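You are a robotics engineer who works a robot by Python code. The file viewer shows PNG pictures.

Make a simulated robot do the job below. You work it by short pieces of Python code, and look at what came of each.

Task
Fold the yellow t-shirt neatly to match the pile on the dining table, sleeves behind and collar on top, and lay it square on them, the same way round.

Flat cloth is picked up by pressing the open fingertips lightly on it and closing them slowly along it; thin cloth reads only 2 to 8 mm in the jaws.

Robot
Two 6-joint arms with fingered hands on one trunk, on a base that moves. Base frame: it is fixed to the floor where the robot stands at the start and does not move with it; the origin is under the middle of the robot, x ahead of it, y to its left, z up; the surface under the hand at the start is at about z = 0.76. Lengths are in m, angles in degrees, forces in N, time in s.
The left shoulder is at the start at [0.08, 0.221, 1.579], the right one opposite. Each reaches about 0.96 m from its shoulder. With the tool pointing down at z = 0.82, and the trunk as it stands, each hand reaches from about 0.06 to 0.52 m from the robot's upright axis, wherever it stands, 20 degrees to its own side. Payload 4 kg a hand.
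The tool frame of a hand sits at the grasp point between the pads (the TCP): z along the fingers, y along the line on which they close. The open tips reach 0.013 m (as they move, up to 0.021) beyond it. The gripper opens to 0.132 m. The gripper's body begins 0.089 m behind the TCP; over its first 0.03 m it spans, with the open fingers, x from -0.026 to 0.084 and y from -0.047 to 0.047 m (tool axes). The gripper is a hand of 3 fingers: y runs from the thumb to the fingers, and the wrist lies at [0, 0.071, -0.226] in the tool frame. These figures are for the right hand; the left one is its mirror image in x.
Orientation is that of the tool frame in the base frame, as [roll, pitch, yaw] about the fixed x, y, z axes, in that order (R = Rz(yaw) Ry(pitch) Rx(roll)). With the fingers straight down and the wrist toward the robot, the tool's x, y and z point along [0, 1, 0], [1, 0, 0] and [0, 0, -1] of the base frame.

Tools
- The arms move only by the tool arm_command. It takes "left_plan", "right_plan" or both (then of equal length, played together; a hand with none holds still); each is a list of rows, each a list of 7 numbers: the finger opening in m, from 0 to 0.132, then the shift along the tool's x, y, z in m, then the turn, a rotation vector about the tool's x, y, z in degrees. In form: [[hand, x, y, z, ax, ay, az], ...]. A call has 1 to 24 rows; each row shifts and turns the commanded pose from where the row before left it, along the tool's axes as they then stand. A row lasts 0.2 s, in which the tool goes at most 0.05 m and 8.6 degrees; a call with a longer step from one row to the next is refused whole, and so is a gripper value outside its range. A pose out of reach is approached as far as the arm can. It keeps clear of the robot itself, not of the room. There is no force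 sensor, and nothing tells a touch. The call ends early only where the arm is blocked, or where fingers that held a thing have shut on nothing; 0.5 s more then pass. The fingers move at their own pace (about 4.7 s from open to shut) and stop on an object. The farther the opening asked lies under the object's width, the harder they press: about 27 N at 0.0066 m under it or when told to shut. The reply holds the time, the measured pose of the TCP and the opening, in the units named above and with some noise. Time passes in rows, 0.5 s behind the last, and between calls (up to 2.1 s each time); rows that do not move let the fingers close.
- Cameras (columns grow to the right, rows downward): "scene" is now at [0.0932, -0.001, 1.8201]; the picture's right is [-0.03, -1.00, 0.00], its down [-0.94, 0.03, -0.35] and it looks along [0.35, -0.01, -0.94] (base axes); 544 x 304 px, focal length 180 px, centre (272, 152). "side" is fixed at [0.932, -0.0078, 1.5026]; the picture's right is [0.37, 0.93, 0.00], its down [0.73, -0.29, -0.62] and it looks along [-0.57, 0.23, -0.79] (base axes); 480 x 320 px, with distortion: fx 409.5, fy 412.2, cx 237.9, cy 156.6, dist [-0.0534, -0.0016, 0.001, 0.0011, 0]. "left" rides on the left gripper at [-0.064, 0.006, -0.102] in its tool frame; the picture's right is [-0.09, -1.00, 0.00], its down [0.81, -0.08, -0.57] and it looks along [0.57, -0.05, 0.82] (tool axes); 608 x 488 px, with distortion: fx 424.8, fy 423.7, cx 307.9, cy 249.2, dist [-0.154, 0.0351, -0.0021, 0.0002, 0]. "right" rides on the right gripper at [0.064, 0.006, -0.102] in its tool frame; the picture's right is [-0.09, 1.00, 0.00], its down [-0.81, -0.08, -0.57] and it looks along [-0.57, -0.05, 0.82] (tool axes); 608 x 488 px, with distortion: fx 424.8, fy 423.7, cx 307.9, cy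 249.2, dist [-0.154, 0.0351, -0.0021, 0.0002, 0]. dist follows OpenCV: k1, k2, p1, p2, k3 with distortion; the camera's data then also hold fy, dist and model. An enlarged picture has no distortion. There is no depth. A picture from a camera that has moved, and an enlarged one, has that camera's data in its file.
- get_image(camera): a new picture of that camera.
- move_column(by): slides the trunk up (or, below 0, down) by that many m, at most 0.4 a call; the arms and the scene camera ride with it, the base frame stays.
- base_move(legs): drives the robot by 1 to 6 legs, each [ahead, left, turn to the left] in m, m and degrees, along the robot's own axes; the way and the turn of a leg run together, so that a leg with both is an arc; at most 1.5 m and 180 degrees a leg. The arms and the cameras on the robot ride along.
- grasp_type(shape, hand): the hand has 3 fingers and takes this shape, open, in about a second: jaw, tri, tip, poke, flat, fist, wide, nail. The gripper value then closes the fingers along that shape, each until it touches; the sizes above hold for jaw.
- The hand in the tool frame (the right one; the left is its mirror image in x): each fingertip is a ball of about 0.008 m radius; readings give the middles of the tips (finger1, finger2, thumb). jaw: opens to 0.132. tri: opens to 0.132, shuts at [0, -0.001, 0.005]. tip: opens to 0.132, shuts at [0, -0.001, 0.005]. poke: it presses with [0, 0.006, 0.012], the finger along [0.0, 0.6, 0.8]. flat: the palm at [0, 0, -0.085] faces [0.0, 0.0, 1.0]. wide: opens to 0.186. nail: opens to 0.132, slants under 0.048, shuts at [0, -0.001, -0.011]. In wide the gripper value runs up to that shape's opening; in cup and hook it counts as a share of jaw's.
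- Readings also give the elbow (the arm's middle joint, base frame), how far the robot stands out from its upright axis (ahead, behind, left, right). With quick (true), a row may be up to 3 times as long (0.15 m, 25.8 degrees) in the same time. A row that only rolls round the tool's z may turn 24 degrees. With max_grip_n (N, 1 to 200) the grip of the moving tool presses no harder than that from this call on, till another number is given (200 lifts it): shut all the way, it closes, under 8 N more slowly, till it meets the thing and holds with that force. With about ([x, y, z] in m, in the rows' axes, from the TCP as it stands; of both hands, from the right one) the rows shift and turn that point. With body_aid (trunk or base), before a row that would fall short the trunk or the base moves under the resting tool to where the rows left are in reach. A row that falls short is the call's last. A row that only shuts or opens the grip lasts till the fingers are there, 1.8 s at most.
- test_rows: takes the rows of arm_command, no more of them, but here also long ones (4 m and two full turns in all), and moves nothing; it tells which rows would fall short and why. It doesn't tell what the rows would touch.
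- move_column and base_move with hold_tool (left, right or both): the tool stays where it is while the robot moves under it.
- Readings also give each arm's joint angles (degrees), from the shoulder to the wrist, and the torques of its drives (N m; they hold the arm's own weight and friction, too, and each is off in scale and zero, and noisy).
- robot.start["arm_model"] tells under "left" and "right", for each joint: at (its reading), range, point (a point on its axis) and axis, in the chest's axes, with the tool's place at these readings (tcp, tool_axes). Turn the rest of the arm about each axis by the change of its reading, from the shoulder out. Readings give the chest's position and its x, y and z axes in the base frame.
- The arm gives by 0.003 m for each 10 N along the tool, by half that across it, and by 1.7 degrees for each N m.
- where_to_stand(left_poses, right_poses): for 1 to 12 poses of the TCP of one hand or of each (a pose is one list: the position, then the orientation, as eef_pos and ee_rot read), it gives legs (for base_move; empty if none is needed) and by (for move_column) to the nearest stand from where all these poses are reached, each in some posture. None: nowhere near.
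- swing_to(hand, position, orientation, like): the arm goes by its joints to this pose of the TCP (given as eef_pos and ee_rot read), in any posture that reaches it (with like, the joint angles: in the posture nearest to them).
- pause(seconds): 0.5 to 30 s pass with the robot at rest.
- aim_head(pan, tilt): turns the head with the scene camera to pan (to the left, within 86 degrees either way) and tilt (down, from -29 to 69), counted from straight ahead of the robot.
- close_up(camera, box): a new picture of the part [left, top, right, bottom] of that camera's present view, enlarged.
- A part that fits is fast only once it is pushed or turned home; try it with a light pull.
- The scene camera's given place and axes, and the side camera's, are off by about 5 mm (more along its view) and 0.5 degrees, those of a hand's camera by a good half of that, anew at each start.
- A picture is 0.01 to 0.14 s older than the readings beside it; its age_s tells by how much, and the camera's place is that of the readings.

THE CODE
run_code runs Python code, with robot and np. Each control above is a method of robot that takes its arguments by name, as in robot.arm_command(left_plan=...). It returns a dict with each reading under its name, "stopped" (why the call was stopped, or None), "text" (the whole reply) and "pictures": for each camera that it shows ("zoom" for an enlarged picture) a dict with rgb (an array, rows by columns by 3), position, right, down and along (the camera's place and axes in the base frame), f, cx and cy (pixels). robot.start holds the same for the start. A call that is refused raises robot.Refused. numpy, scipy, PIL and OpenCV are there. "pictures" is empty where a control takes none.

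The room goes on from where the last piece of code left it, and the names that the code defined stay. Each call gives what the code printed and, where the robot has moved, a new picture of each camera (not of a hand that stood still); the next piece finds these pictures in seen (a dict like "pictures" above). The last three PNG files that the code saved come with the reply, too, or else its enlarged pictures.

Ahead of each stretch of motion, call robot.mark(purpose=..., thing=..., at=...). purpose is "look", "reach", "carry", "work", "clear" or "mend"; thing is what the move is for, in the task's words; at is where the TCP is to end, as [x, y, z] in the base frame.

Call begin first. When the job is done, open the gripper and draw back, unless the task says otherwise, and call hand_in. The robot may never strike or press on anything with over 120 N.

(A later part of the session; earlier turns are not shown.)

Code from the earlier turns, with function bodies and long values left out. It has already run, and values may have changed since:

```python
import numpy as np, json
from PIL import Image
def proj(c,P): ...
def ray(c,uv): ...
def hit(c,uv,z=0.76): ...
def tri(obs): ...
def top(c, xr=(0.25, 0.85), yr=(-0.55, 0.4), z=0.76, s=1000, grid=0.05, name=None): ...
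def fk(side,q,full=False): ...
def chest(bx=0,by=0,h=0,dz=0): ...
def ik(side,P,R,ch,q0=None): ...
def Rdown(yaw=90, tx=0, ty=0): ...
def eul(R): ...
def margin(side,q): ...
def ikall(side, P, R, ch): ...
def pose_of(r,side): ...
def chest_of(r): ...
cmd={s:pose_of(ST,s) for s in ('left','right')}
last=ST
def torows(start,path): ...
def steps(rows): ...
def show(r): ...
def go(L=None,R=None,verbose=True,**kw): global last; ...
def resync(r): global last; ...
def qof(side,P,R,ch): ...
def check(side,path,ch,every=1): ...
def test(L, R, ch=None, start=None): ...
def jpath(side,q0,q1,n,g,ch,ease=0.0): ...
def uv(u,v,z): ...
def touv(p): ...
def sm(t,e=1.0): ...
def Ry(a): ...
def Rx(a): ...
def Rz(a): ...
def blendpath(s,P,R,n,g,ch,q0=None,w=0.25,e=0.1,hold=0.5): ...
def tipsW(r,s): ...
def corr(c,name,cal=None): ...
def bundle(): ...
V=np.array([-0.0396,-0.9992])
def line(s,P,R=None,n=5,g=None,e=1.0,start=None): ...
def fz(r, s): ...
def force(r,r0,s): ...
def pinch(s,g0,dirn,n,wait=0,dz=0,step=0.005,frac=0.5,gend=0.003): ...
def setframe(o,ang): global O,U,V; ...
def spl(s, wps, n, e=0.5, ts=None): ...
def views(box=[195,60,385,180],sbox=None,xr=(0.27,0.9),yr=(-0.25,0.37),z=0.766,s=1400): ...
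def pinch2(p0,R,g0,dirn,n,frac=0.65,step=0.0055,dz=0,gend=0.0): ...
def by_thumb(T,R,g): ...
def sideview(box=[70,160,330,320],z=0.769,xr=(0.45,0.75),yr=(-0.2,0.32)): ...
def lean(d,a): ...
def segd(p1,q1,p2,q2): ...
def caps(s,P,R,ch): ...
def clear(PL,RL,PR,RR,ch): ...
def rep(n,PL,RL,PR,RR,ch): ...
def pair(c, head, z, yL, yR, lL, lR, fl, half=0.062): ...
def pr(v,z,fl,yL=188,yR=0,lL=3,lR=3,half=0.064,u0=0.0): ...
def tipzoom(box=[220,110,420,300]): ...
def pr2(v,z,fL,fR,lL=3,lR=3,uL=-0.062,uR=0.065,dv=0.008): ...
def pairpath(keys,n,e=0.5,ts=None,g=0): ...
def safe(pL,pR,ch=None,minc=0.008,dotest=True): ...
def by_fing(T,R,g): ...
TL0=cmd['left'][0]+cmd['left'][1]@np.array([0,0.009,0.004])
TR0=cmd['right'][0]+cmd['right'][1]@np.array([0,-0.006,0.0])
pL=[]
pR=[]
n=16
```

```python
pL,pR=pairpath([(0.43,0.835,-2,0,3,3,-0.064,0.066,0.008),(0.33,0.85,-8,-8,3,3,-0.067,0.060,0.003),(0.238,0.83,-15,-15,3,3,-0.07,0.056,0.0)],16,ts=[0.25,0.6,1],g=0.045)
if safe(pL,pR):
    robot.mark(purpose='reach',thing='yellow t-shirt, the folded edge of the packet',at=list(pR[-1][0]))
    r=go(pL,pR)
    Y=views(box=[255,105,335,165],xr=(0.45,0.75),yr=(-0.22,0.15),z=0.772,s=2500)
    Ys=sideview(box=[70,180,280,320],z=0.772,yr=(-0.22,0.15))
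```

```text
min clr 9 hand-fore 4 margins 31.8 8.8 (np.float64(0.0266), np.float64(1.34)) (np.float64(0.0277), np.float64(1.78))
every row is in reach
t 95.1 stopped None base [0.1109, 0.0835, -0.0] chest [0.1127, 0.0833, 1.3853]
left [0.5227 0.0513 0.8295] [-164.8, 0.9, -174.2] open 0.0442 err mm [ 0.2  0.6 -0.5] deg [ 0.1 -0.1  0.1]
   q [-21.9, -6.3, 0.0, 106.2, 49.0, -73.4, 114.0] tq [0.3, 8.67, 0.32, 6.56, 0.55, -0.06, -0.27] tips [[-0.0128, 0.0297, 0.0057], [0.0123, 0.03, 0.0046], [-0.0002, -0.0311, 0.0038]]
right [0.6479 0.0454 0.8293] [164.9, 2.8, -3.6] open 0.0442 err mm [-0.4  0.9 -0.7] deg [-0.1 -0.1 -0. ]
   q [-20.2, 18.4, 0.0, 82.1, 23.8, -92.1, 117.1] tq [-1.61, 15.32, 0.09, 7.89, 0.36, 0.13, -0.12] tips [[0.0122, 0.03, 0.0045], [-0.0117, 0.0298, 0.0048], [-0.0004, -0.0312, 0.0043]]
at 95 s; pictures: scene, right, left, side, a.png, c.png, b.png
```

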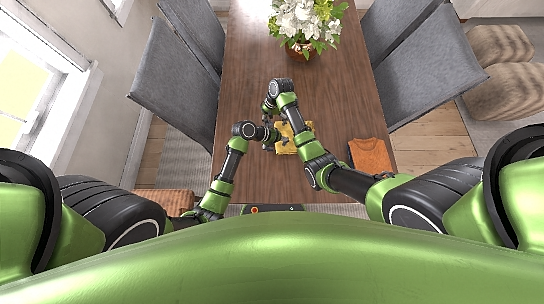

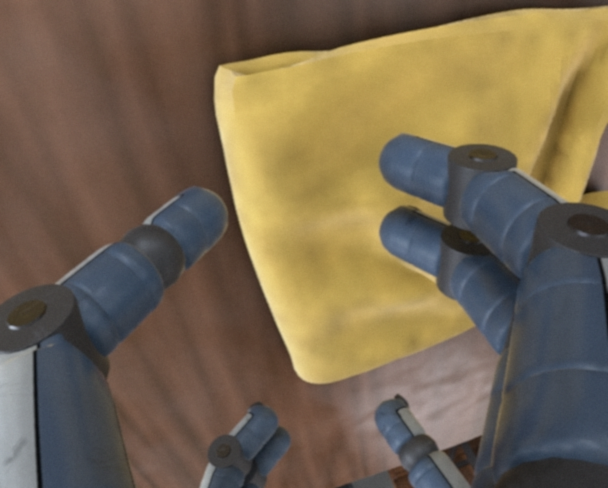

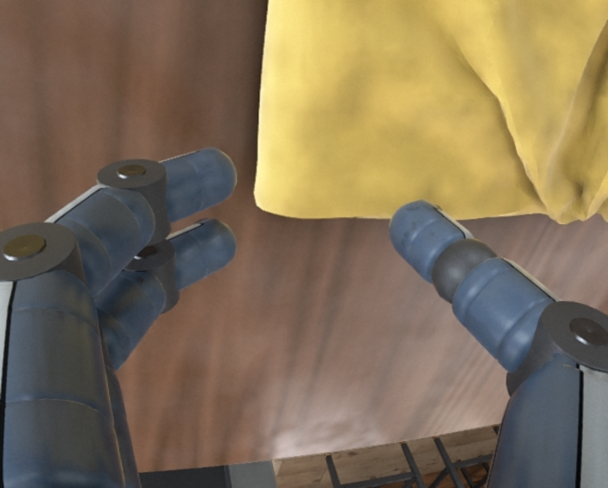

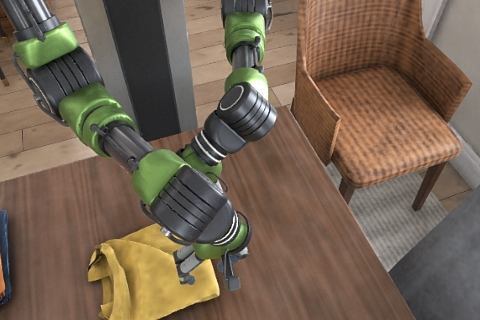

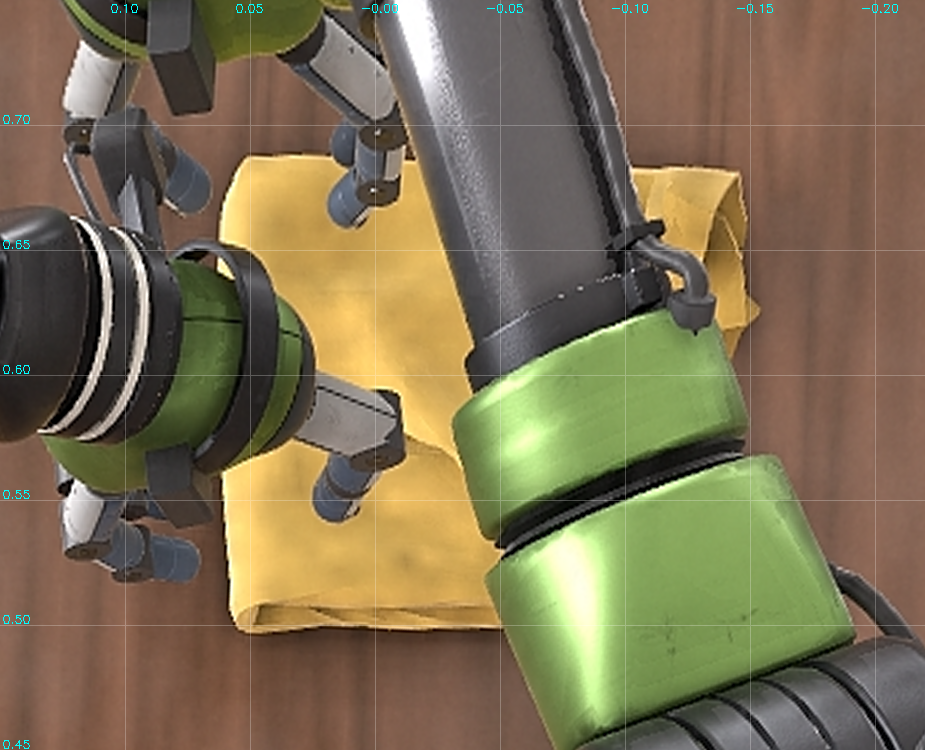

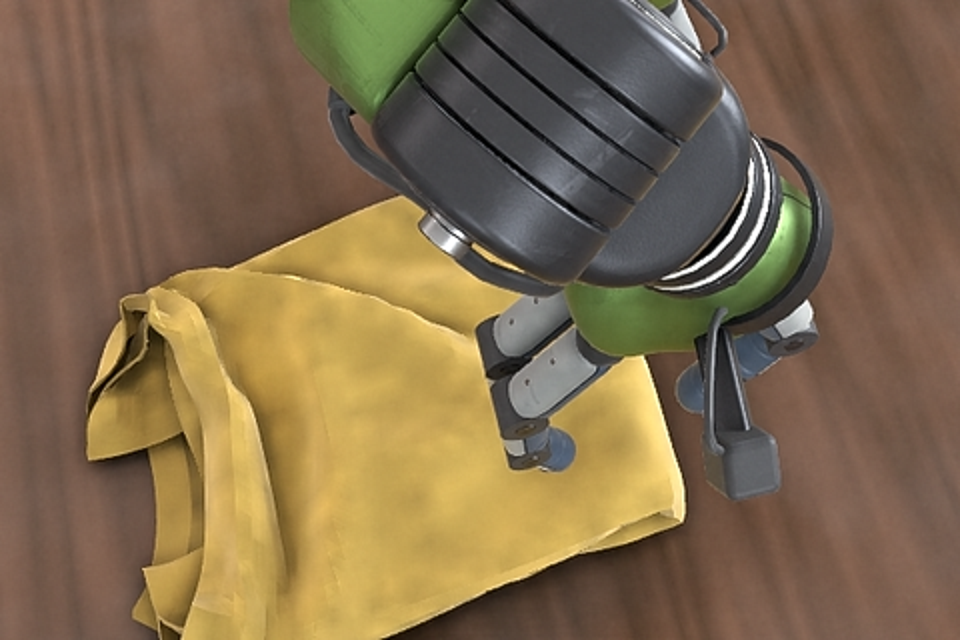

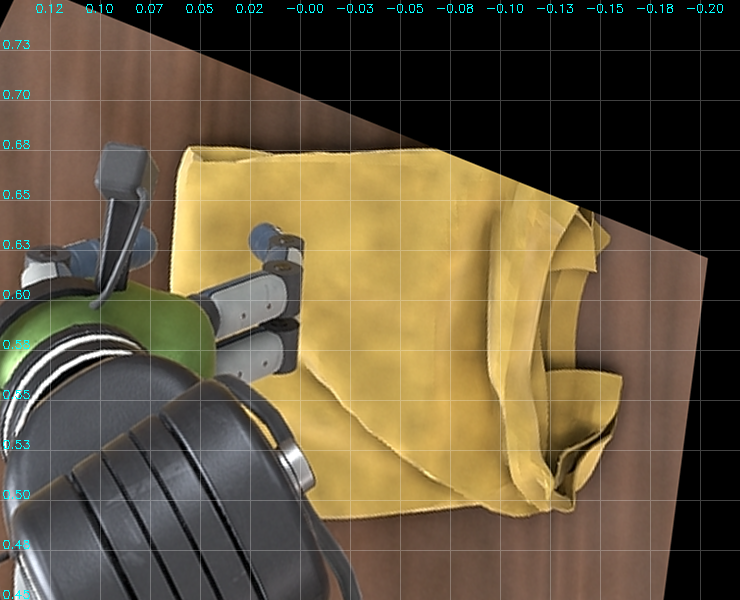

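```python
setframe([0.586,0.061],0.5)
ch=chest_of(last)
def PP(c,head,z,fl,yL=188,yR=0,lL=3,lR=3,half=0.063): return pair(np.array(c),head,z,yL,yR,lL,lR,fl,half)
lay=[((0.585,-0.39),1.02,30),((0.53,-0.391),0.97,35),((0.45,-0.393),0.905,40),((0.365,-0.395),0.825,45),((0.33,-0.395),0.83,10)]
res=[]
for bx in (-0.2,-0.15,-0.1,-0.05,0.0):
 for by in (-0.35,-0.3,-0.25,-0.2,-0.15,-0.1):
  for h in (0,-15,-30,-45):
   for dz in (-0.2,-0.1,0.0):
    c_=chest(bx,by,h,dz);ms=[];eb=[]
    for c,z,fl in lay:
        PL,RL,PR,RR=PP(c,-89,z,fl)
        qa,ma=qof('left',PL,RL,c_);qb,mb=qof('right',PR,RR,c_)
        ms+=[ma,mb];eb+=[0 if qa is None else qa[3],0 if qb is None else qb[3],0 if qb is None else abs(qb[5])*1.5]
        if min(ms)<0: break
    res.append((round(min(min(ms),(min(eb)-20)*0.7),1),bx,by,h,dz,round(min(ms)),round(min(eb))))
for x in sorted(res,reverse=True)[:30]: print(x)
```

```text
(np.float64(15.2), -0.05, -0.1, 0, -0.1, 20, 42)
(np.float64(13.4), 0.0, -0.1, -15, 0.0, 21, 39)
(np.float64(13.0), 0.0, -0.1, 0, -0.1, 13, 59)
(np.float64(13.0), -0.1, -0.1, -15, -0.1, 15, 39)
(np.float64(12.6), -0.05, -0.15, 0, -0.1, 13, 41)
(np.float64(10.9), 0.0, -0.15, 0, 0.0, 24, 36)
(np.float64(10.6), -0.1, -0.15, 0, -0.1, 13, 35)
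(np.float64(10.1), 0.0, -0.1, -30, 0.0, 15, 34)
(np.float64(9.3), -0.05, -0.1, -15, 0.0, 26, 33)
(np.float64(9.3), -0.05, -0.1, -15, -0.1, 9, 44)
(np.float64(9.0), -0.1, -0.1, 0, -0.2, 9, 33)
(np.float64(7.5), -0.15, -0.1, -30, -0.1, 10, 31)
(np.float64(7.4), 0.0, -0.15, 0, -0.1, 7, 48)
(np.float64(7.4), -0.05, -0.1, -30, 0.0, 18, 31)
(np.float64(6.9), 0.0, -0.1, -45, 0.0, 12, 30)
(np.float64(5.8), -0.15, -0.1, -15, -0.2, 6, 43)
(np.float64(5.6), 0.0, -0.1, -15, -0.1, 6, 50)
(np.float64(5.6), 0.0, -0.15, -15, 0.0, 17, 28)
(np.float64(5.6), -0.1, -0.1, -30, -0.1, 6, 34)
(np.float64(5.3), -0.05, -0.1, 0, -0.2, 5, 55)
(np.float64(5.2), 0.0, -0.35, 0, 0.0, 9, 27)
(np.float64(5.2), -0.1, -0.15, -15, -0.1, 9, 27)
(np.float64(5.0), -0.15, -0.1, -15, -0.1, 22, 27)
(np.float64(4.5), -0.05, -0.15, -15, -0.1, 5, 31)
(np.float64(3.9), 0.0, -0.35, -15, 0.0, 6, 26)
(np.float64(3.7), -0.1, -0.15, 0, -0.2, 4, 47)
(np.float64(3.6), 0.0, -0.15, -30, 0.0, 12, 25)
(np.float64(3.6), -0.05, -0.15, -15, 0.0, 20, 25)
(np.float64(3.4), 0.0, -0.15, -45, 0.0, 9, 25)
(np.float64(3.2), -0.15, -0.15, -15, -0.1, 13, 25)
at 95 s; pictures: none, as the robot has not moved
```

```python
print('pickup');
for c,z,fl in [(uv(0,0.015,0),0.78,-11),(uv(0,0.031,0),0.781,-11),(uv(0,0.045,0),0.83,5),(uv(0,0.085,0),0.89,20),(uv(0,0.11,0),0.93,25)]:
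    rep('%.2f'%z,*PP(c[:2],-0.5,z,fl),ch)
for st in [(-0.05,-0.1,0,-0.1),(-0.03,-0.08,0,-0.07),(-0.03,-0.12,0,-0.07)]:
    c_=chest(*st);print(st)
    c0=uv(0,0.11,0)[:2]+np.array(st[:2])-[0.111,0.083]
    for t in (0,0.25,0.5,0.75):
        rep('turn%.2f'%t,*PP(c0+(np.array(lay[0][0])-c0)*t,-0.5-88.5*t,1.03,25+5*t),c_)
    for c,z,fl in lay: rep('lay%.2f'%z,*PP(c,-89,z,fl),c_)
```

```text
pickup
0.78       clr   19 cam-palm     mL   48 mR   29 [-25  -5  99  45 -67 114] [-18  18  75  28 -86 110]
0.78       clr   19 cam-palm     mL   49 mR   28 [-27  -4  98  44 -66 116] [-16  18  76  28 -87 109]
0.83       clr   19 cam-palm     mL   37 mR   21 [-37   2 103  23 -78 134] [ -8  15  85  45 -94 105]
0.89       clr   17 hand-fore    mL   22 mR   13 [-47  15  99   8 -93 144] [   4   15   90   62 -102  104]
0.93       clr    8 hand-fore    mL   15 mR    8 [ -51   21   95    4 -100  147] [   9   16   93   69 -107  107]
(-0.05, -0.1, 0, -0.1)
turn0.00   clr    8 hand-fore    mL   15 mR    8 [ -51   21   96    4 -100  147] [   9   16   94   69 -107  107]
turn0.25   clr   19 cam-palm     mL   14 mR   21 [ -49   25   89    9 -101  124] [ 16  13  96  66 -94 112]
turn0.50   clr   19 cam-palm     mL   12 mR   35 [ -46   30   80   12 -103  100] [ 21  11  99  61 -80 120]
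turn0.75   clr   19 cam-palm     mL   13 mR   42 [ -43   38   67   14 -102   74] [ 23   7 103  52 -63 130]
lay1.02    clr   19 cam-palm     mL   20 mR   23 [-40  51  42  12 -95  47] [ 21   5 103  33 -45 149]
lay0.97    clr   19 cam-palm     mL   23 mR   42 [-45  38  56   9 -92  51] [ 25  -5 104  51 -37 130]
lay0.91    clr   19 cam-palm     mL   31 mR   47 [-53  26  64   4 -84  58] [ 34 -16 100  82 -37  95]
lay0.82    clr   19 cam-palm     mL   45 mR   46 [-62  19  60  -1 -70  68] [ 50 -20  85 103 -55  64]
lay0.83    clr   19 cam-palm     mL   24 mR   43 [-52  29  50  28 -91  57] [ 38 -20 104  41 -50 125]
(-0.03, -0.08, 0, -0.07)
turn0.00   clr    7 hand-fore    mL   19 mR   10 [-51  19  93   4 -96 147] [   9   15   90   68 -105  102]
turn0.25   clr   19 cam-palm     mL   18 mR   22 [-50  24  86   9 -97 124] [ 17  12  93  66 -93 108]
turn0.50   clr   19 cam-palm     mL   17 mR   36 [-48  29  77  12 -98 100] [ 23   9  96  63 -79 115]
turn0.75   clr   19 cam-palm     mL   17 mR   47 [-45  37  63  13 -98  75] [ 26   5 100  55 -62 125]
lay1.02    clr   19 cam-palm     mL   26 mR   31 [-43  51  35  12 -89  48] [ 25   3 101  40 -43 141]
lay0.97    clr   19 cam-palm     mL   29 mR   47 [-48  39  50   9 -86  53] [ 30  -7 100  60 -37 119]
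lay0.91    clr   19 cam-palm     mL   37 mR   50 [-56  28  56   4 -78  60] [ 40 -16  94  88 -42  86]
lay0.82    clr   19 cam-palm     mL   41 mR   49 [-66  24  47  -2 -62  71] [ 58 -17  77 101 -62  60]
lay0.83    clr   19 cam-palm     mL   33 mR   47 [-55  33  37  29 -82  55] [ 44 -19  98  47 -51 114]
(-0.03, -0.12, 0, -0.07)
turn0.00   clr    7 hand-fore    mL   19 mR   10 [-51  19  93   4 -96 147] [   9   15   90   68 -105  102]
turn0.25   clr   19 cam-palm     mL   18 mR   23 [-49  23  88   9 -97 124] [ 16  12  93  66 -92 108]
turn0.50   clr   19 cam-palm     mL   15 mR   38 [ -46   27   81   12 -100   99] [ 21   8  98  62 -77 116]
turn0.75   clr   19 cam-palm     mL   14 mR   45 [ -43   33   70   13 -101   74] [ 22   4 102  53 -59 127]
lay1.02    clr   19 cam-palm     mL   19 mR   24 [-40  44  50  12 -96  47] [ 19   1 103  34 -40 148]
lay0.97    clr   19 cam-palm     mL   24 mR   45 [-45  32  61   9 -91  51] [ 23  -9 102  55 -32 125]
lay0.91    clr   19 cam-palm     mL   33 mR   47 [-53  21  66   4 -82  58] [ 32 -19  97  90 -35  85]
lay0.82    clr   19 cam-palm     mL   44 mR   45 [-63  16  59  -1 -66  69] [ 50 -21  80 106 -57  57]
lay0.83    clr   19 cam-palm     mL   27 mR   43 [-53  25  51  28 -88  56] [ 37 -23 101  45 -45 120]
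at 95 s; pictures: none, as the robot has not moved
```

```python
PL,RL,_,_=PP(uv(0,0.0155,0)[:2],-0.5,0.7797,-11,lL=2);_,_,PR,RR=PP(uv(0,0.014,0)[:2],-0.5,0.7790,-12,lR=2)
for P,R in ((PL,RL),(PR,RR)):
    for t in ([.012,.027,.005],[-.012,.027,.005],[0,-.028,.004]):
        p=P+R@np.array(t);print(touv(p),round(p[2]-0.008,4))
up=np.array([0,0,0.014])
pL=spl('left',[(PL+up,RL,0.038),(PL,RL,0.038)],8,e=0.6,ts=[0.55,1]);pR=spl('right',[(PR+up,RR,0.038),(PR,RR,0.038)],8,e=0.6,ts=[0.55,1])
pL=[(p,r,0.038) for p,r,g in pL];pR=[(p,r,0.038) for p,r,g in pR]
pL+=[pL[-1]]+pinch2(PL,RL,0.038,-RL[:,1],9,frac=0.5,dz=0.0005,gend=0.006);pR+=[pR[-1]]+pinch2(PR,RR,0.038,RR[:,1],9,frac=0.5,dz=0.0005,gend=0.006)
if safe(pL,pR):
    robot.mark(purpose='reach',thing='yellow t-shirt, pinch the folded edge',at=list(pR[-1][0]))
    R6=last
    r=go(pL,pR)
    for s in ('left','right'): print(s,force(r,R6,s))
    tipzoom()
```

```text
[-0.0785 -0.008 ] 0.7615
[-0.0547 -0.0115] 0.7617
[-0.059   0.0435] 0.7732
[0.0748 0.0415] 0.7713
[0.0508 0.0414] 0.7721
[ 0.0629 -0.0126] 0.7613
min clr 13 cam-palm 14 margins 41.2 23.0 (np.float64(0.01), np.float64(1.34)) (np.float64(0.0101), np.float64(1.18))
every row is in reach
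t 99.2 stopped None base [0.1109, 0.0835, -0.0] chest [0.112, 0.0834, 1.3853]
left [0.5253 0.0312 0.7803] [-168.6, 0.3, -172.1] open 0.0158 err mm [0.3 1.  0.1] deg [-0.2  0.1  0.2]
   q [-26.9, -3.9, 0.0, 96.8, 44.8, -65.5, 115.4] tq [-0.46, 8.64, -0.67, 5.89, 0.59, -0.11, -0.07] tips [[-0.0122, 0.0098, 0.0036], [0.0119, 0.0109, 0.0038], [0.0001, -0.01, 0.0004]]
right [0.6479 0.0318 0.7803] [167.8, 1.9, -1.1] open 0.0149 err mm [-0.8  1.3  0.8] deg [-0.2 -0.1 -0.2]
   q [-17.5, 16.5, 0.0, 76.5, 26.9, -85.6, 108.8] tq [-1.51, 12.61, -0.12, 6.85, -0.04, 0.22, -0.22] tips [[0.0128, 0.0109, 0.003], [-0.0117, 0.0124, 0.0036], [-0.0002, -0.008, -0.0011]]
left [0.4 1.  1.5]
right [-0.8  0.9  5. ]
at 100 s; pictures: scene, right, left, side, t.png
```

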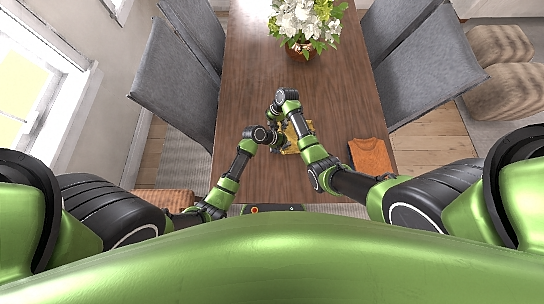

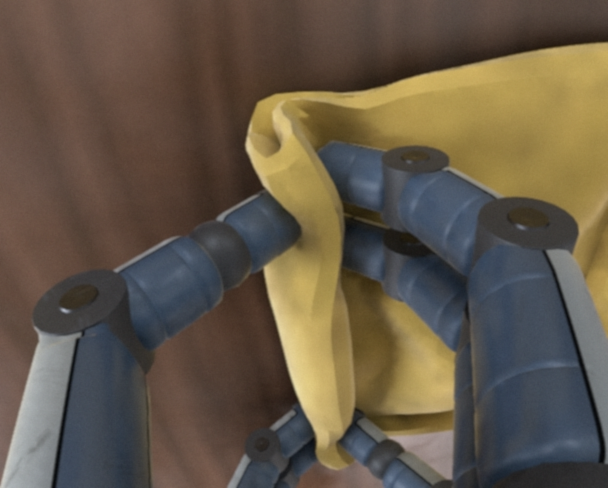

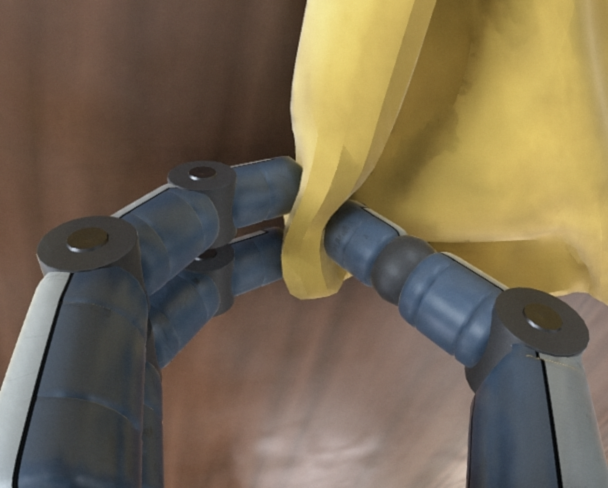

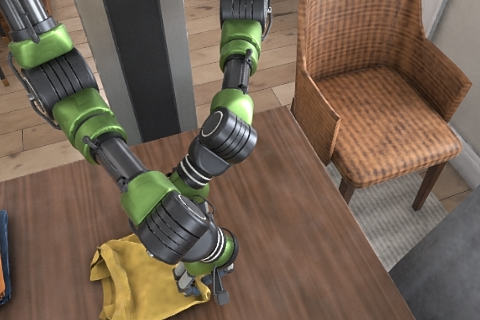

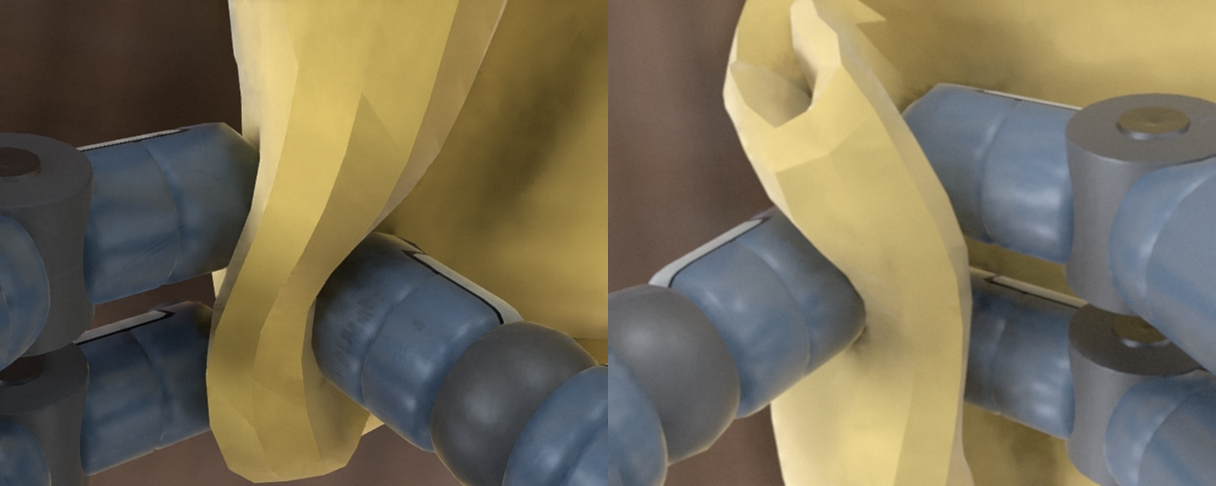

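```python
print(touv(cmd['left'][0]),touv(cmd['right'][0]))
K=[PP(uv(0.0008,v,0)[:2],-0.5,z,fl,lL=l,lR=l,half=0.062) for v,z,fl,l in [(0.042,0.82,0,2.5),(0.075,0.875,12,3),(0.10,0.915,18,3)]]
pL,pR=pairpath(K,14)
if safe(pL,pR):
    robot.mark(purpose='carry',thing='yellow t-shirt, lift the folded packet',at=list(pR[-1][0]))
    r=go(pL,pR)
```

```text
[-0.0607  0.0313] [0.063 0.03 ]
min clr 12 hand-fore 13 margins 19.7 9.1 (np.float64(0.0186), np.float64(3.2)) (np.float64(0.0185), np.float64(3.2))
every row is in reach
t 105.4 stopped None base [0.1109, 0.0835, -0.0] chest [0.1131, 0.0818, 1.3853]
left [ 0.5239 -0.0376  0.9146] [162.7, 5.3, -173.5] open 0.0144 err mm [-0.   0.9 -0.4] deg [-0.2 -0.   0.3]
   q [-47.9, 15.7, 0.0, 100.4, 9.0, -94.4, 145.6] tq [-0.66, 15.02, -0.41, 6.07, 0.02, -0.22, -0.2] tips [[-0.0119, 0.0108, 0.0039], [0.0119, 0.0122, 0.0035], [0.0002, -0.0083, 0.0004]]
right [ 0.647  -0.0382  0.9136] [-161.9, 2.8, 0.3] open 0.0127 err mm [-0.9  1.3 -1.4] deg [ 0.1 -0.1 -0.1]
   q [4.6, 14.4, 0.0, 94.7, 60.9, -105.2, 106.3] tq [-2.51, 12.95, 0.1, 8.12, 0.78, 0.36, -0.13] tips [[0.0128, 0.0109, 0.003], [-0.0119, 0.0109, 0.0039], [0.0003, -0.0085, 0.001]]
at 106 s; pictures: scene, right, left, side
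```

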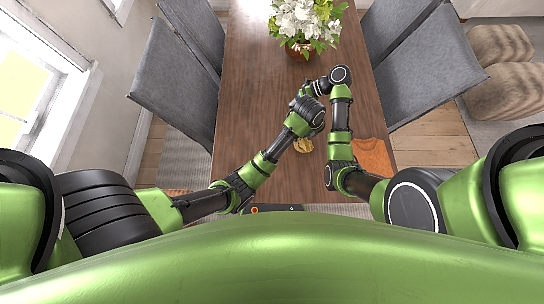

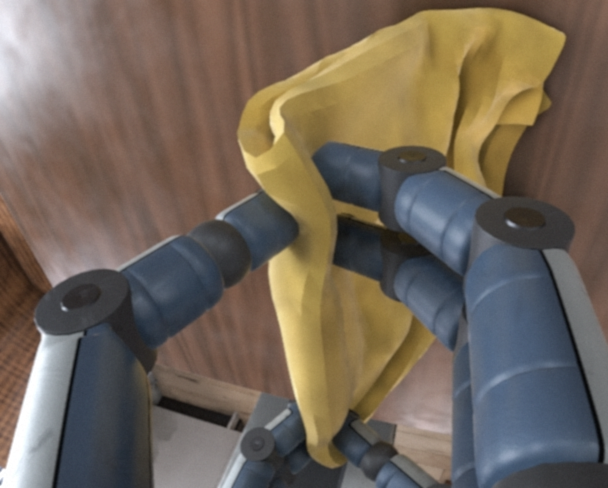

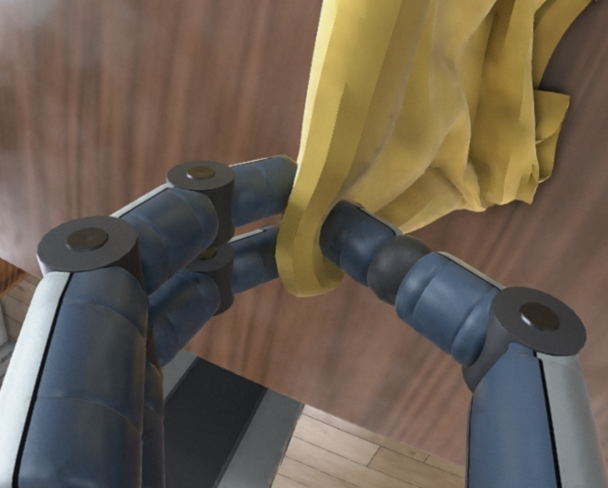

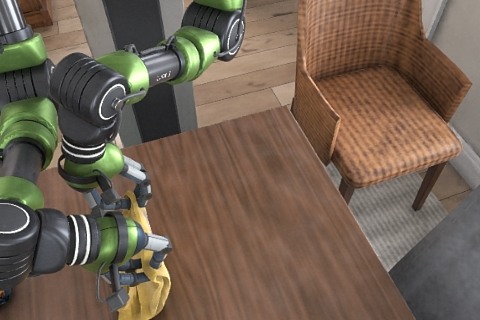

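```python
robot.mark(purpose='carry',thing='yellow t-shirt, to the pile',at=[0.497,-0.218,1.034])
r=robot.move_column(by=0.12);show(r)
hang=robot.get_image(camera='side')['pictures']['side']
Image.fromarray(hang['rgb']).save('a.png')
r=robot.base_move(legs=[[-0.15,-0.18,0]]);resync(r);show(r)
```

```text
t 107.4 stopped None base [0.1109, 0.0835, -0.0] chest [0.1129, 0.0818, 1.5056]
left [ 0.5237 -0.0377  1.0341] [162.7, 5.3, -173.5] open 0.0144 err mm [ -0.2   0.8 119.1] deg [-0.2 -0.   0.3]
   q [-47.9, 15.7, 0.0, 100.2, 9.0, -94.3, 145.6] tq [-0.17, 15.43, -0.01, 6.93, 0.07, -0.17, -0.22] tips [[-0.0119, 0.0108, 0.0039], [0.0119, 0.0122, 0.0035], [0.0002, -0.0083, 0.0004]]
right [ 0.6462 -0.0381  1.0332] [-161.9, 2.8, 0.3] open 0.0127 err mm [ -1.7   1.4 118.2] deg [ 0.1 -0.1 -0.1]
   q [4.6, 14.3, 0.0, 94.7, 60.9, -105.2, 106.3] tq [-2.03, 13.05, 0.02, 7.72, 0.77, 0.35, -0.16] tips [[0.0128, 0.0109, 0.003], [-0.0119, 0.0109, 0.0039], [0.0003, -0.0085, 0.001]]
t 110.4 stopped None base [-0.0385, -0.1014, 0.3] chest [-0.0375, -0.1021, 1.5054]
left [ 0.3738 -0.2193  1.0353] [162.5, 5.3, -173.4] open 0.0144 err mm [0. 0. 0.] deg [0. 0. 0.]
   q [-48.0, 15.7, 0.0, 100.4, 8.9, -94.5, 145.6] tq [0.64, 16.02, 0.72, 5.74, 0.15, -0.21, -0.28] tips [[-0.0119, 0.0108, 0.0039], [0.0119, 0.0122, 0.0035], [0.0002, -0.0083, 0.0004]]
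right [ 0.4964 -0.2195  1.0342] [-161.8, 2.7, 0.5] open 0.0125 err mm [0. 0. 0.] deg [0. 0. 0.]
   q [4.7, 14.2, 0.0, 94.9, 61.0, -105.3, 106.4] tq [-2.27, 13.95, 0.09, 7.86, 0.78, 0.35, -0.14] tips [[0.0128, 0.0109, 0.003], [-0.0119, 0.0109, 0.0039], [0.0003, -0.0085, 0.001]]
at 111 s; pictures: scene, right, left, side, a.png
```

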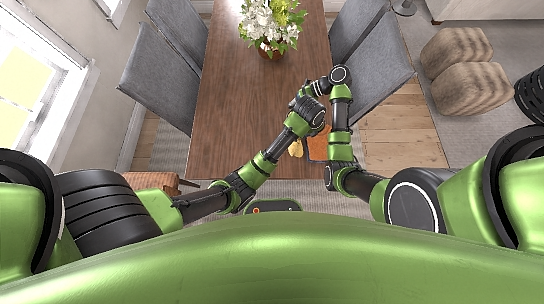

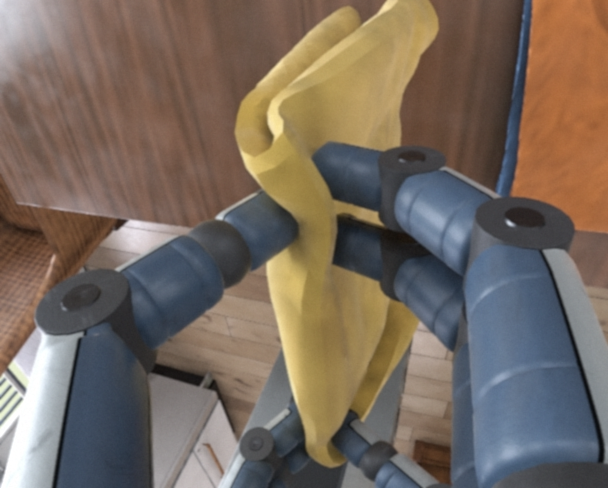

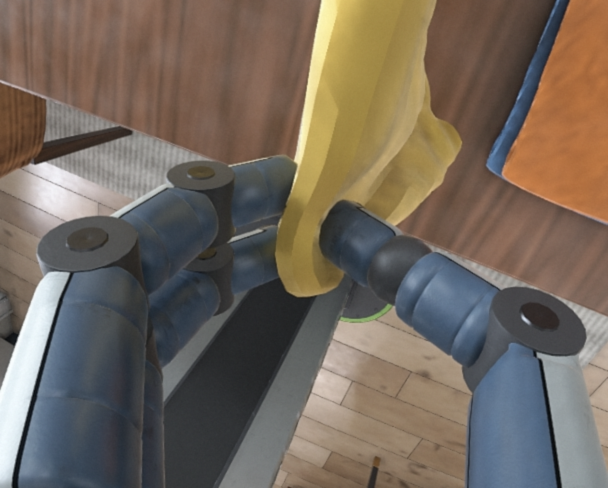

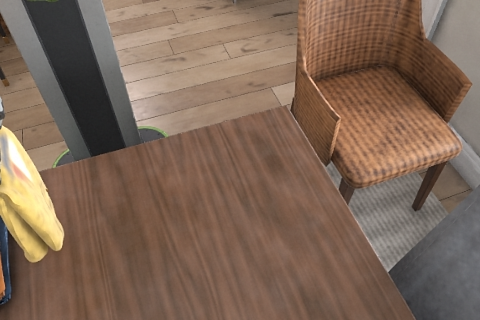

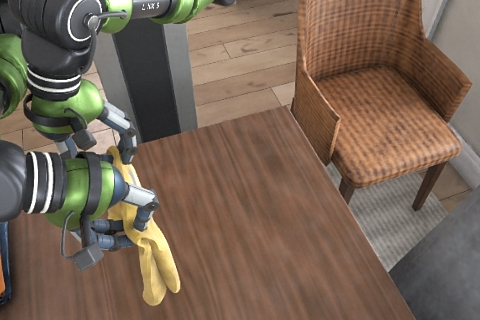

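```python
S7=dict(seen)
Ys=robot.close_up(camera='side',box=[0,110,110,280])['pictures']['zoom']
Y=robot.close_up(camera='scene',box=[275,115,335,170])['pictures']['zoom']
Image.fromarray(Ys['rgb']).resize((960,640),Image.BICUBIC).save('a.png')
Image.fromarray(Y['rgb']).resize((1088,608),Image.BICUBIC).save('b.png')
c=corr(S7['side'],'side')
for p in [(33,262),(58,250),(45,258)]:
    d=ray(c,p);print(p,[np.round(c['position']+d*(y-c['position'][1])/d[1],3) for y in (-0.21,-0.22,-0.23)])
```

```text
(33, 262) [array([ 0.566, -0.21 ,  0.906]), array([ 0.548, -0.22 ,  0.877]), array([ 0.53 , -0.23 ,  0.848])]
(58, 250) [array([ 0.468, -0.21 ,  0.759]), array([ 0.446, -0.22 ,  0.722]), array([ 0.423, -0.23 ,  0.685])]
(45, 258) [array([ 0.529, -0.21 ,  0.845]), array([ 0.509, -0.22 ,  0.813]), array([ 0.489, -0.23 ,  0.78 ])]
at 114 s; pictures: a.png, b.png
```

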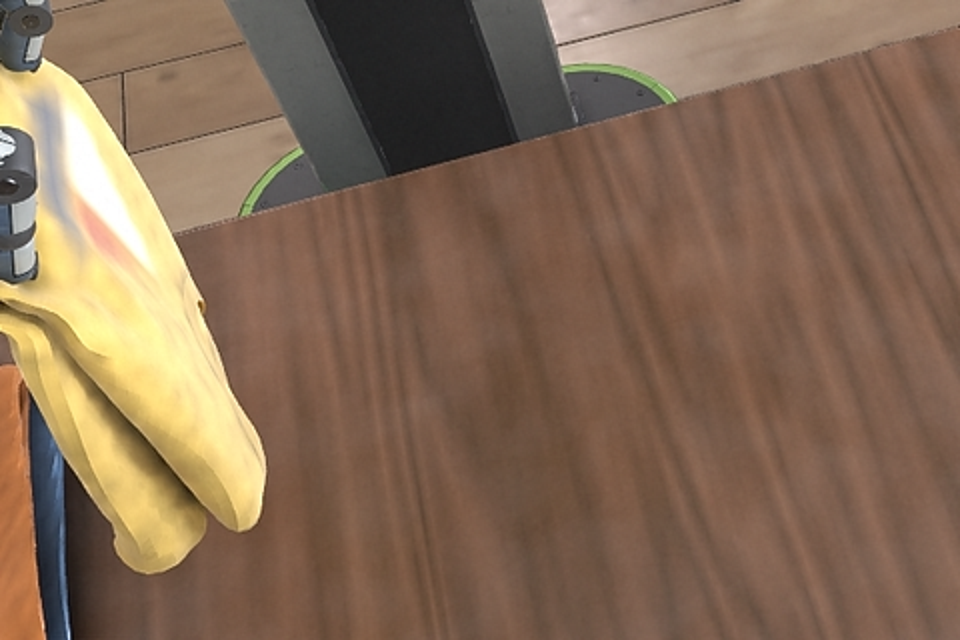

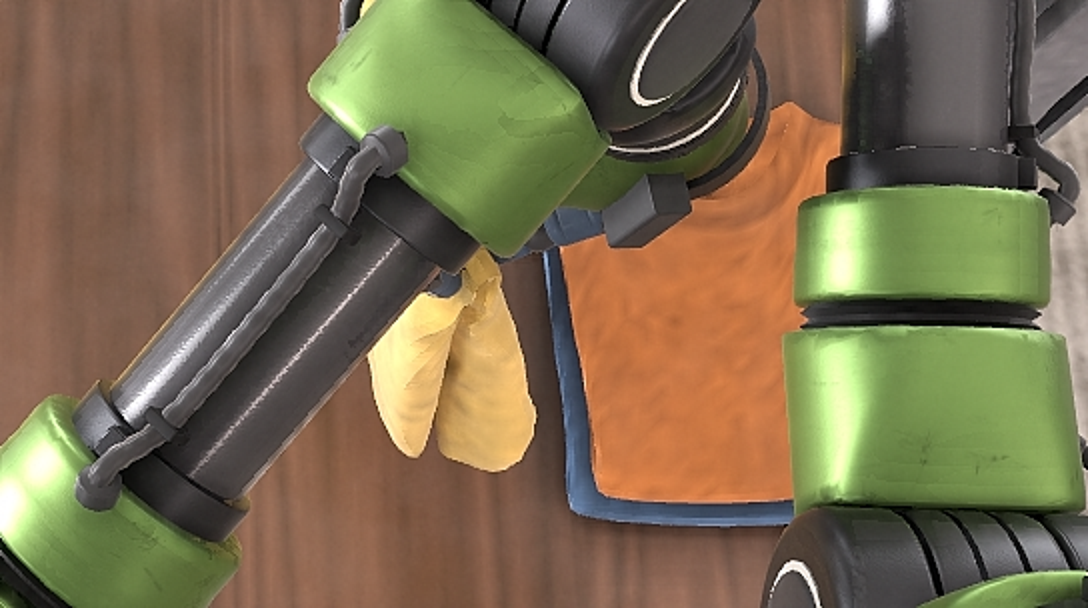

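```python
cL0,cR0=cmd['left'],cmd['right']
mid0=(cL0[0]+cR0[0])/2;d0=cR0[0]-cL0[0];head0=np.degrees(np.arctan2(d0[1],d0[0]));print(mid0,head0,np.linalg.norm(d0),d0)
HALF=0.0620
def RP(c,head,z,fl,half=None,dL=0,dR=0):
    # both hands as one body; fl = lean toward the hem side (18 now)
    h=HALF if half is None else half
    a=np.radians(head);u=np.array([np.cos(a),np.sin(a)]);v=np.array([np.sin(a),-np.cos(a)]);c=np.array(c)
    return np.r_[c-u*h,z],lean(v,fl-18+dL)@Rz(head-head0)@cL0[1],np.r_[c+u*h,z],lean(v,fl-18+dR)@Rz(head-head0)@cR0[1]
pL=[];pR=[];n=22
for i in range(1,n+1):
    t=sm(i/n,1.0)
    w=RP(mid0[:2]+(np.array([0.59,-0.390])-mid0[:2])*t,head0+(-89-head0)*t,1.035,18+10*t**2)
    pL.append((w[0],w[1],0));pR.append((w[2],w[3],0))
if safe(pL,pR):
    robot.mark(purpose='carry',thing='yellow t-shirt, over the far end of the pile',at=list(pR[-1][0]))
    r=go(pL,pR)
    Y=robot.close_up(camera='scene',box=[285,100,355,170])['pictures']['zoom']
    Image.fromarray(Y['rgb']).resize((1088,608),Image.BICUBIC).save('b.png')
```

```text
[ 0.4351 -0.2194  1.0348] -0.09346774663590407 0.12260509777329814 [ 0.1226 -0.0002 -0.0011]
min clr 14 hand-fore 0 margins 12.5 9.6 (np.float64(0.0173), np.float64(6.09)) (np.float64(0.0179), np.float64(6.09))
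every row is in reach
t 119.0 stopped None base [-0.0384, -0.1014, 0.3] chest [-0.0349, -0.1012, 1.5054]
left [ 0.5899 -0.3264  1.0341] [152.4, 6.4, 96.7] open 0.0139 err mm [ 1.   1.6 -0.9] deg [-0.  -0.1  0. ]
   q [-40.6, 51.3, 0.0, 39.6, 13.4, -94.5, 46.9] tq [0.12, 24.27, 0.26, 7.03, 0.0, -0.47, -0.27] tips [[-0.0118, 0.0113, 0.0032], [0.0117, 0.0112, 0.0042], [0.0, -0.0074, 0.0001]]
right [ 0.5922 -0.4505  1.0352] [-151.8, 2.4, -87.8] open 0.0122 err mm [1.1 1.5 0.2] deg [-0.2  0.   0.1]
   q [21.0, 4.4, 0.0, 103.3, 31.6, -45.7, 150.0] tq [-1.84, 10.58, -0.1, 9.24, 0.22, 1.02, -0.11] tips [[0.0114, 0.0102, 0.0039], [-0.0119, 0.0109, 0.0039], [0.0, -0.0082, -0.0003]]
at 120 s; pictures: scene, right, left, side, b.png
```

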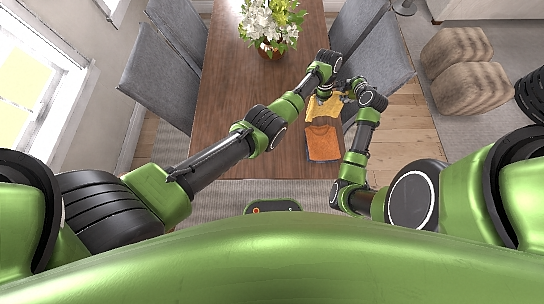

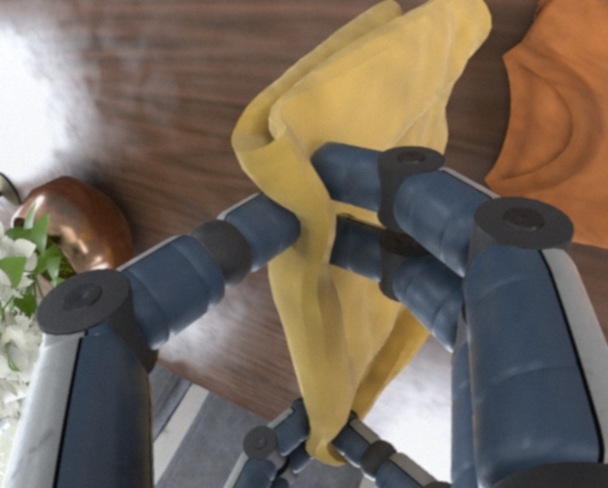

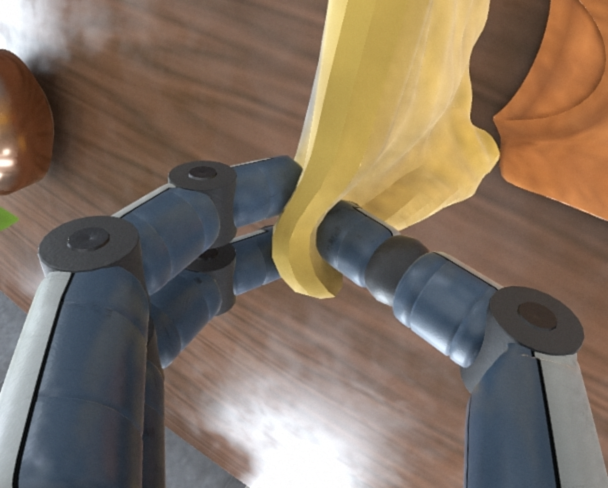

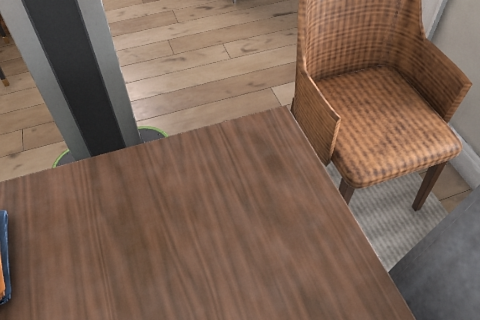

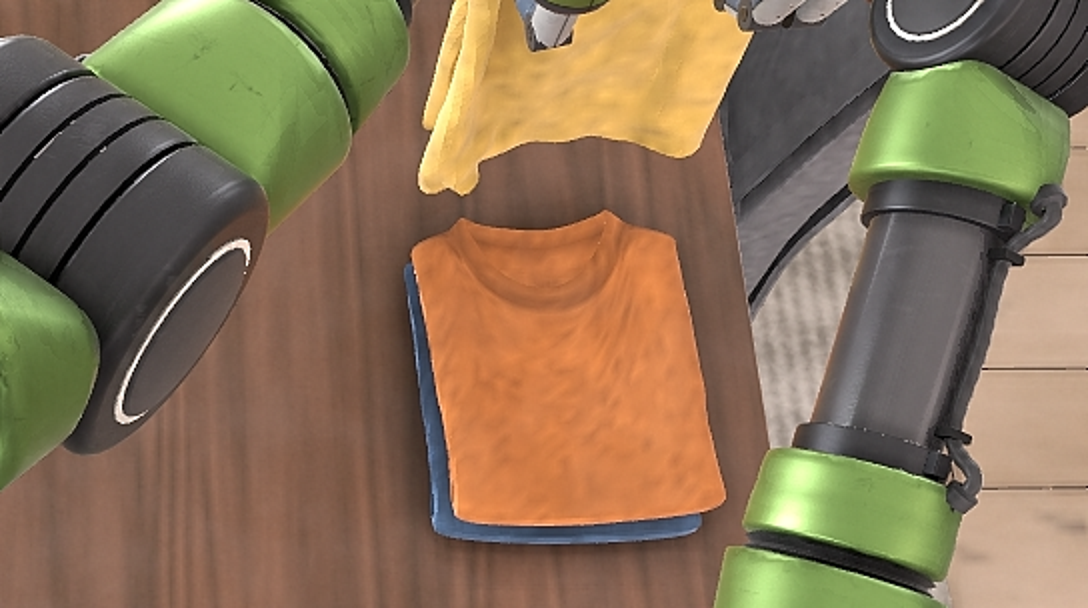

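```python
S8=dict(seen);Y8=Y
cs=corr(Y8,'scene');cL=corr(S8['left'],'left');cR=corr(S8['right'],'right')
print('pile collar L',tri([(cs,(231,109)),(cL,(494,119)),(cR,(486,182))]))
print('pile collar R',tri([(cs,(303,105)),(cR,(502,54))]))
print('hem corner L',tri([(cs,(225,96)),(cL,(499,157))]))
print('hem corner R',tri([(cs,(342,78)),(cR,(491,20))]))
for n,p in [('colL',(231,109)),('colR',(303,105)),('shL',(206,124)),('shR',(338,119)),('nL',(228,258)),('nR',(362,251)),('nose',(290,263))]: print(n,hit(cs,p,0.793),hit(cs,p,0.80))
for n,p in [('B shL',(202,133)),('B nL',(217,267)),('B nR',(350,264))]: print(n,hit(cs,p,0.772))
top(cs,xr=(0.3,0.65),yr=(-0.55,-0.25),z=0.793,s=2500,grid=0.025,name='a.png');
Y=robot.close_up(camera='scene',box=[298,88,350,128])['pictures']['zoom']
Image.fromarray(Y['rgb']).resize((1088,608),Image.BICUBIC).save('b.png')
```

```text
pile collar L (array([ 0.5602, -0.3387,  0.7948]), [array([0.3, 0.5]), array([0.7, 0.3]), array([-1.6,  0.2])])
pile collar R (array([ 0.5648, -0.4397,  0.7889]), [array([0.6, 0.7]), array([-1.7,  1.1])])
hem corner L (array([ 0.5493, -0.3223,  0.8472]), [array([2.3, 1.6]), array([-5.2,  2.8])])
hem corner R (array([ 0.5683, -0.473 ,  0.8518]), [array([0.4, 0.5]), array([-1.3,  0.9])])
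colL [ 0.5618 -0.3389  0.793 ] [ 0.5581 -0.3371  0.8   ]
colR [ 0.5637 -0.4375  0.793 ] [ 0.5599 -0.435   0.8   ]
shL [ 0.5405 -0.3026  0.793 ] [ 0.5369 -0.3011  0.8   ]
shR [ 0.5403 -0.4816  0.793 ] [ 0.5367 -0.4787  0.8   ]
nL [ 0.3495 -0.3112  0.793 ] [ 0.3473 -0.3096  0.8   ]
nR [ 0.3518 -0.4819  0.793 ] [ 0.3496 -0.4791  0.8   ]
nose [ 0.3396 -0.3886  0.793 ] [ 0.3375 -0.3864  0.8   ]
B shL [ 0.5377 -0.3002  0.772 ]
B nL [ 0.3445 -0.3003  0.772 ]
B nR [ 0.3415 -0.4719  0.772 ]
at 120 s; pictures: a.png, b.png
```

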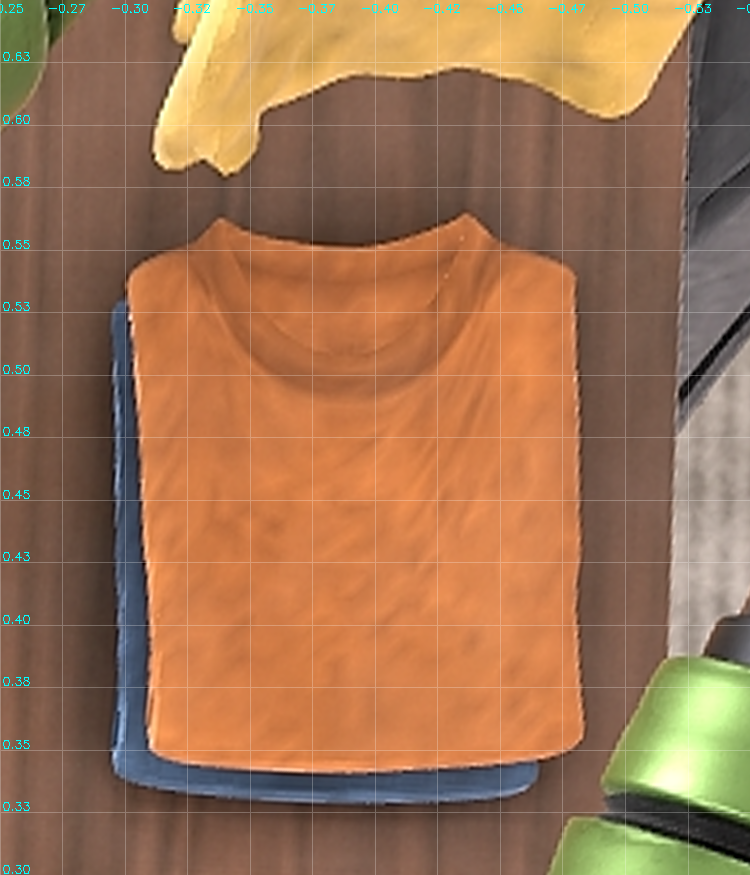

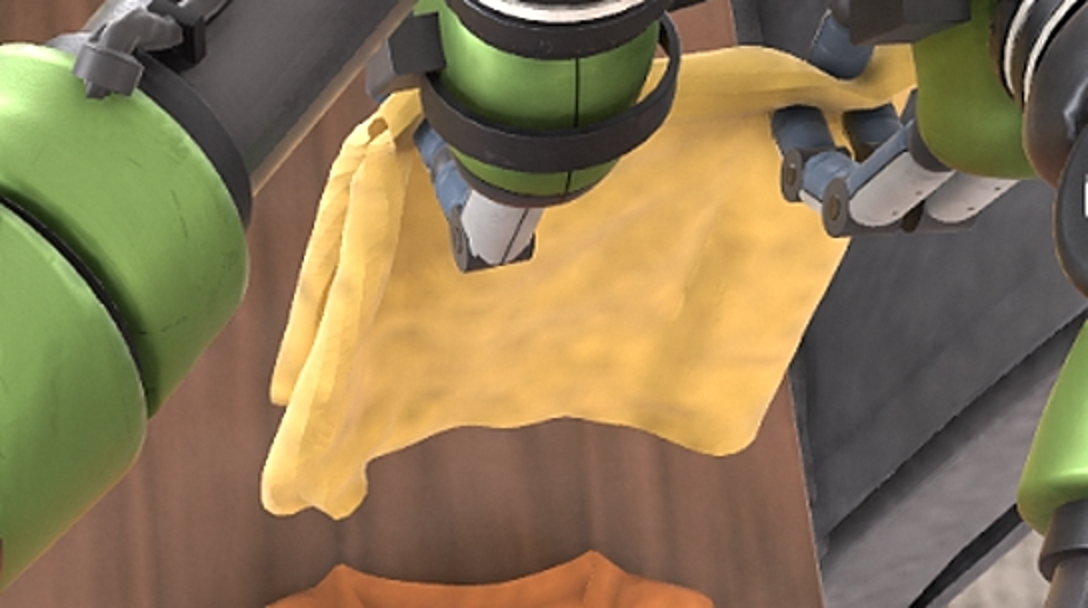

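```python
def LP(x,z,fl,y=None,**k): return RP((x,-0.3905-0.02*(0.56-x)*0.5 if y is None else y),-89,z,fl,**k)
K=[LP(0.606,1.0,30),LP(0.598,0.968,31),LP(0.55,0.962,33),LP(0.50,0.958,35)]
pL,pR=pairpath(K,18,e=0.5,ts=[0.25,0.48,0.74,1])
if safe(pL,pR):
    robot.mark(purpose='carry',thing='yellow t-shirt, lay it on the pile',at=list(pR[-1][0]))
    r=go(pL,pR)
    Y=robot.close_up(camera='scene',box=[290,95,360,170])['pictures']['zoom']
    Image.fromarray(Y['rgb']).resize((1088,608),Image.BICUBIC).save('b.png')
```

```text
min clr -1000 far 5 margins -4.9 21.5 (np.float64(0.0149), np.float64(0.53)) (np.float64(0.0149), np.float64(0.53))
left hand would fall short: row 7 (row 7: the arm is stretched; short by 0.01 m and 0.0 degrees; another posture of the arm reaches the last pose; with body_aid the robot looks for a place from which the rows are in reach)
left fingertips at the last pose, as now bent (base frame): [[0.512, -0.338, 0.963], [0.51, -0.314, 0.959], [0.494, -0.329, 0.953]]
right fingertips at the last pose, as now bent (base frame): [[0.497, -0.464, 0.948], [0.495, -0.44, 0.949], [0.509, -0.452, 0.963]]
at 120 s; pictures: scene, side
```

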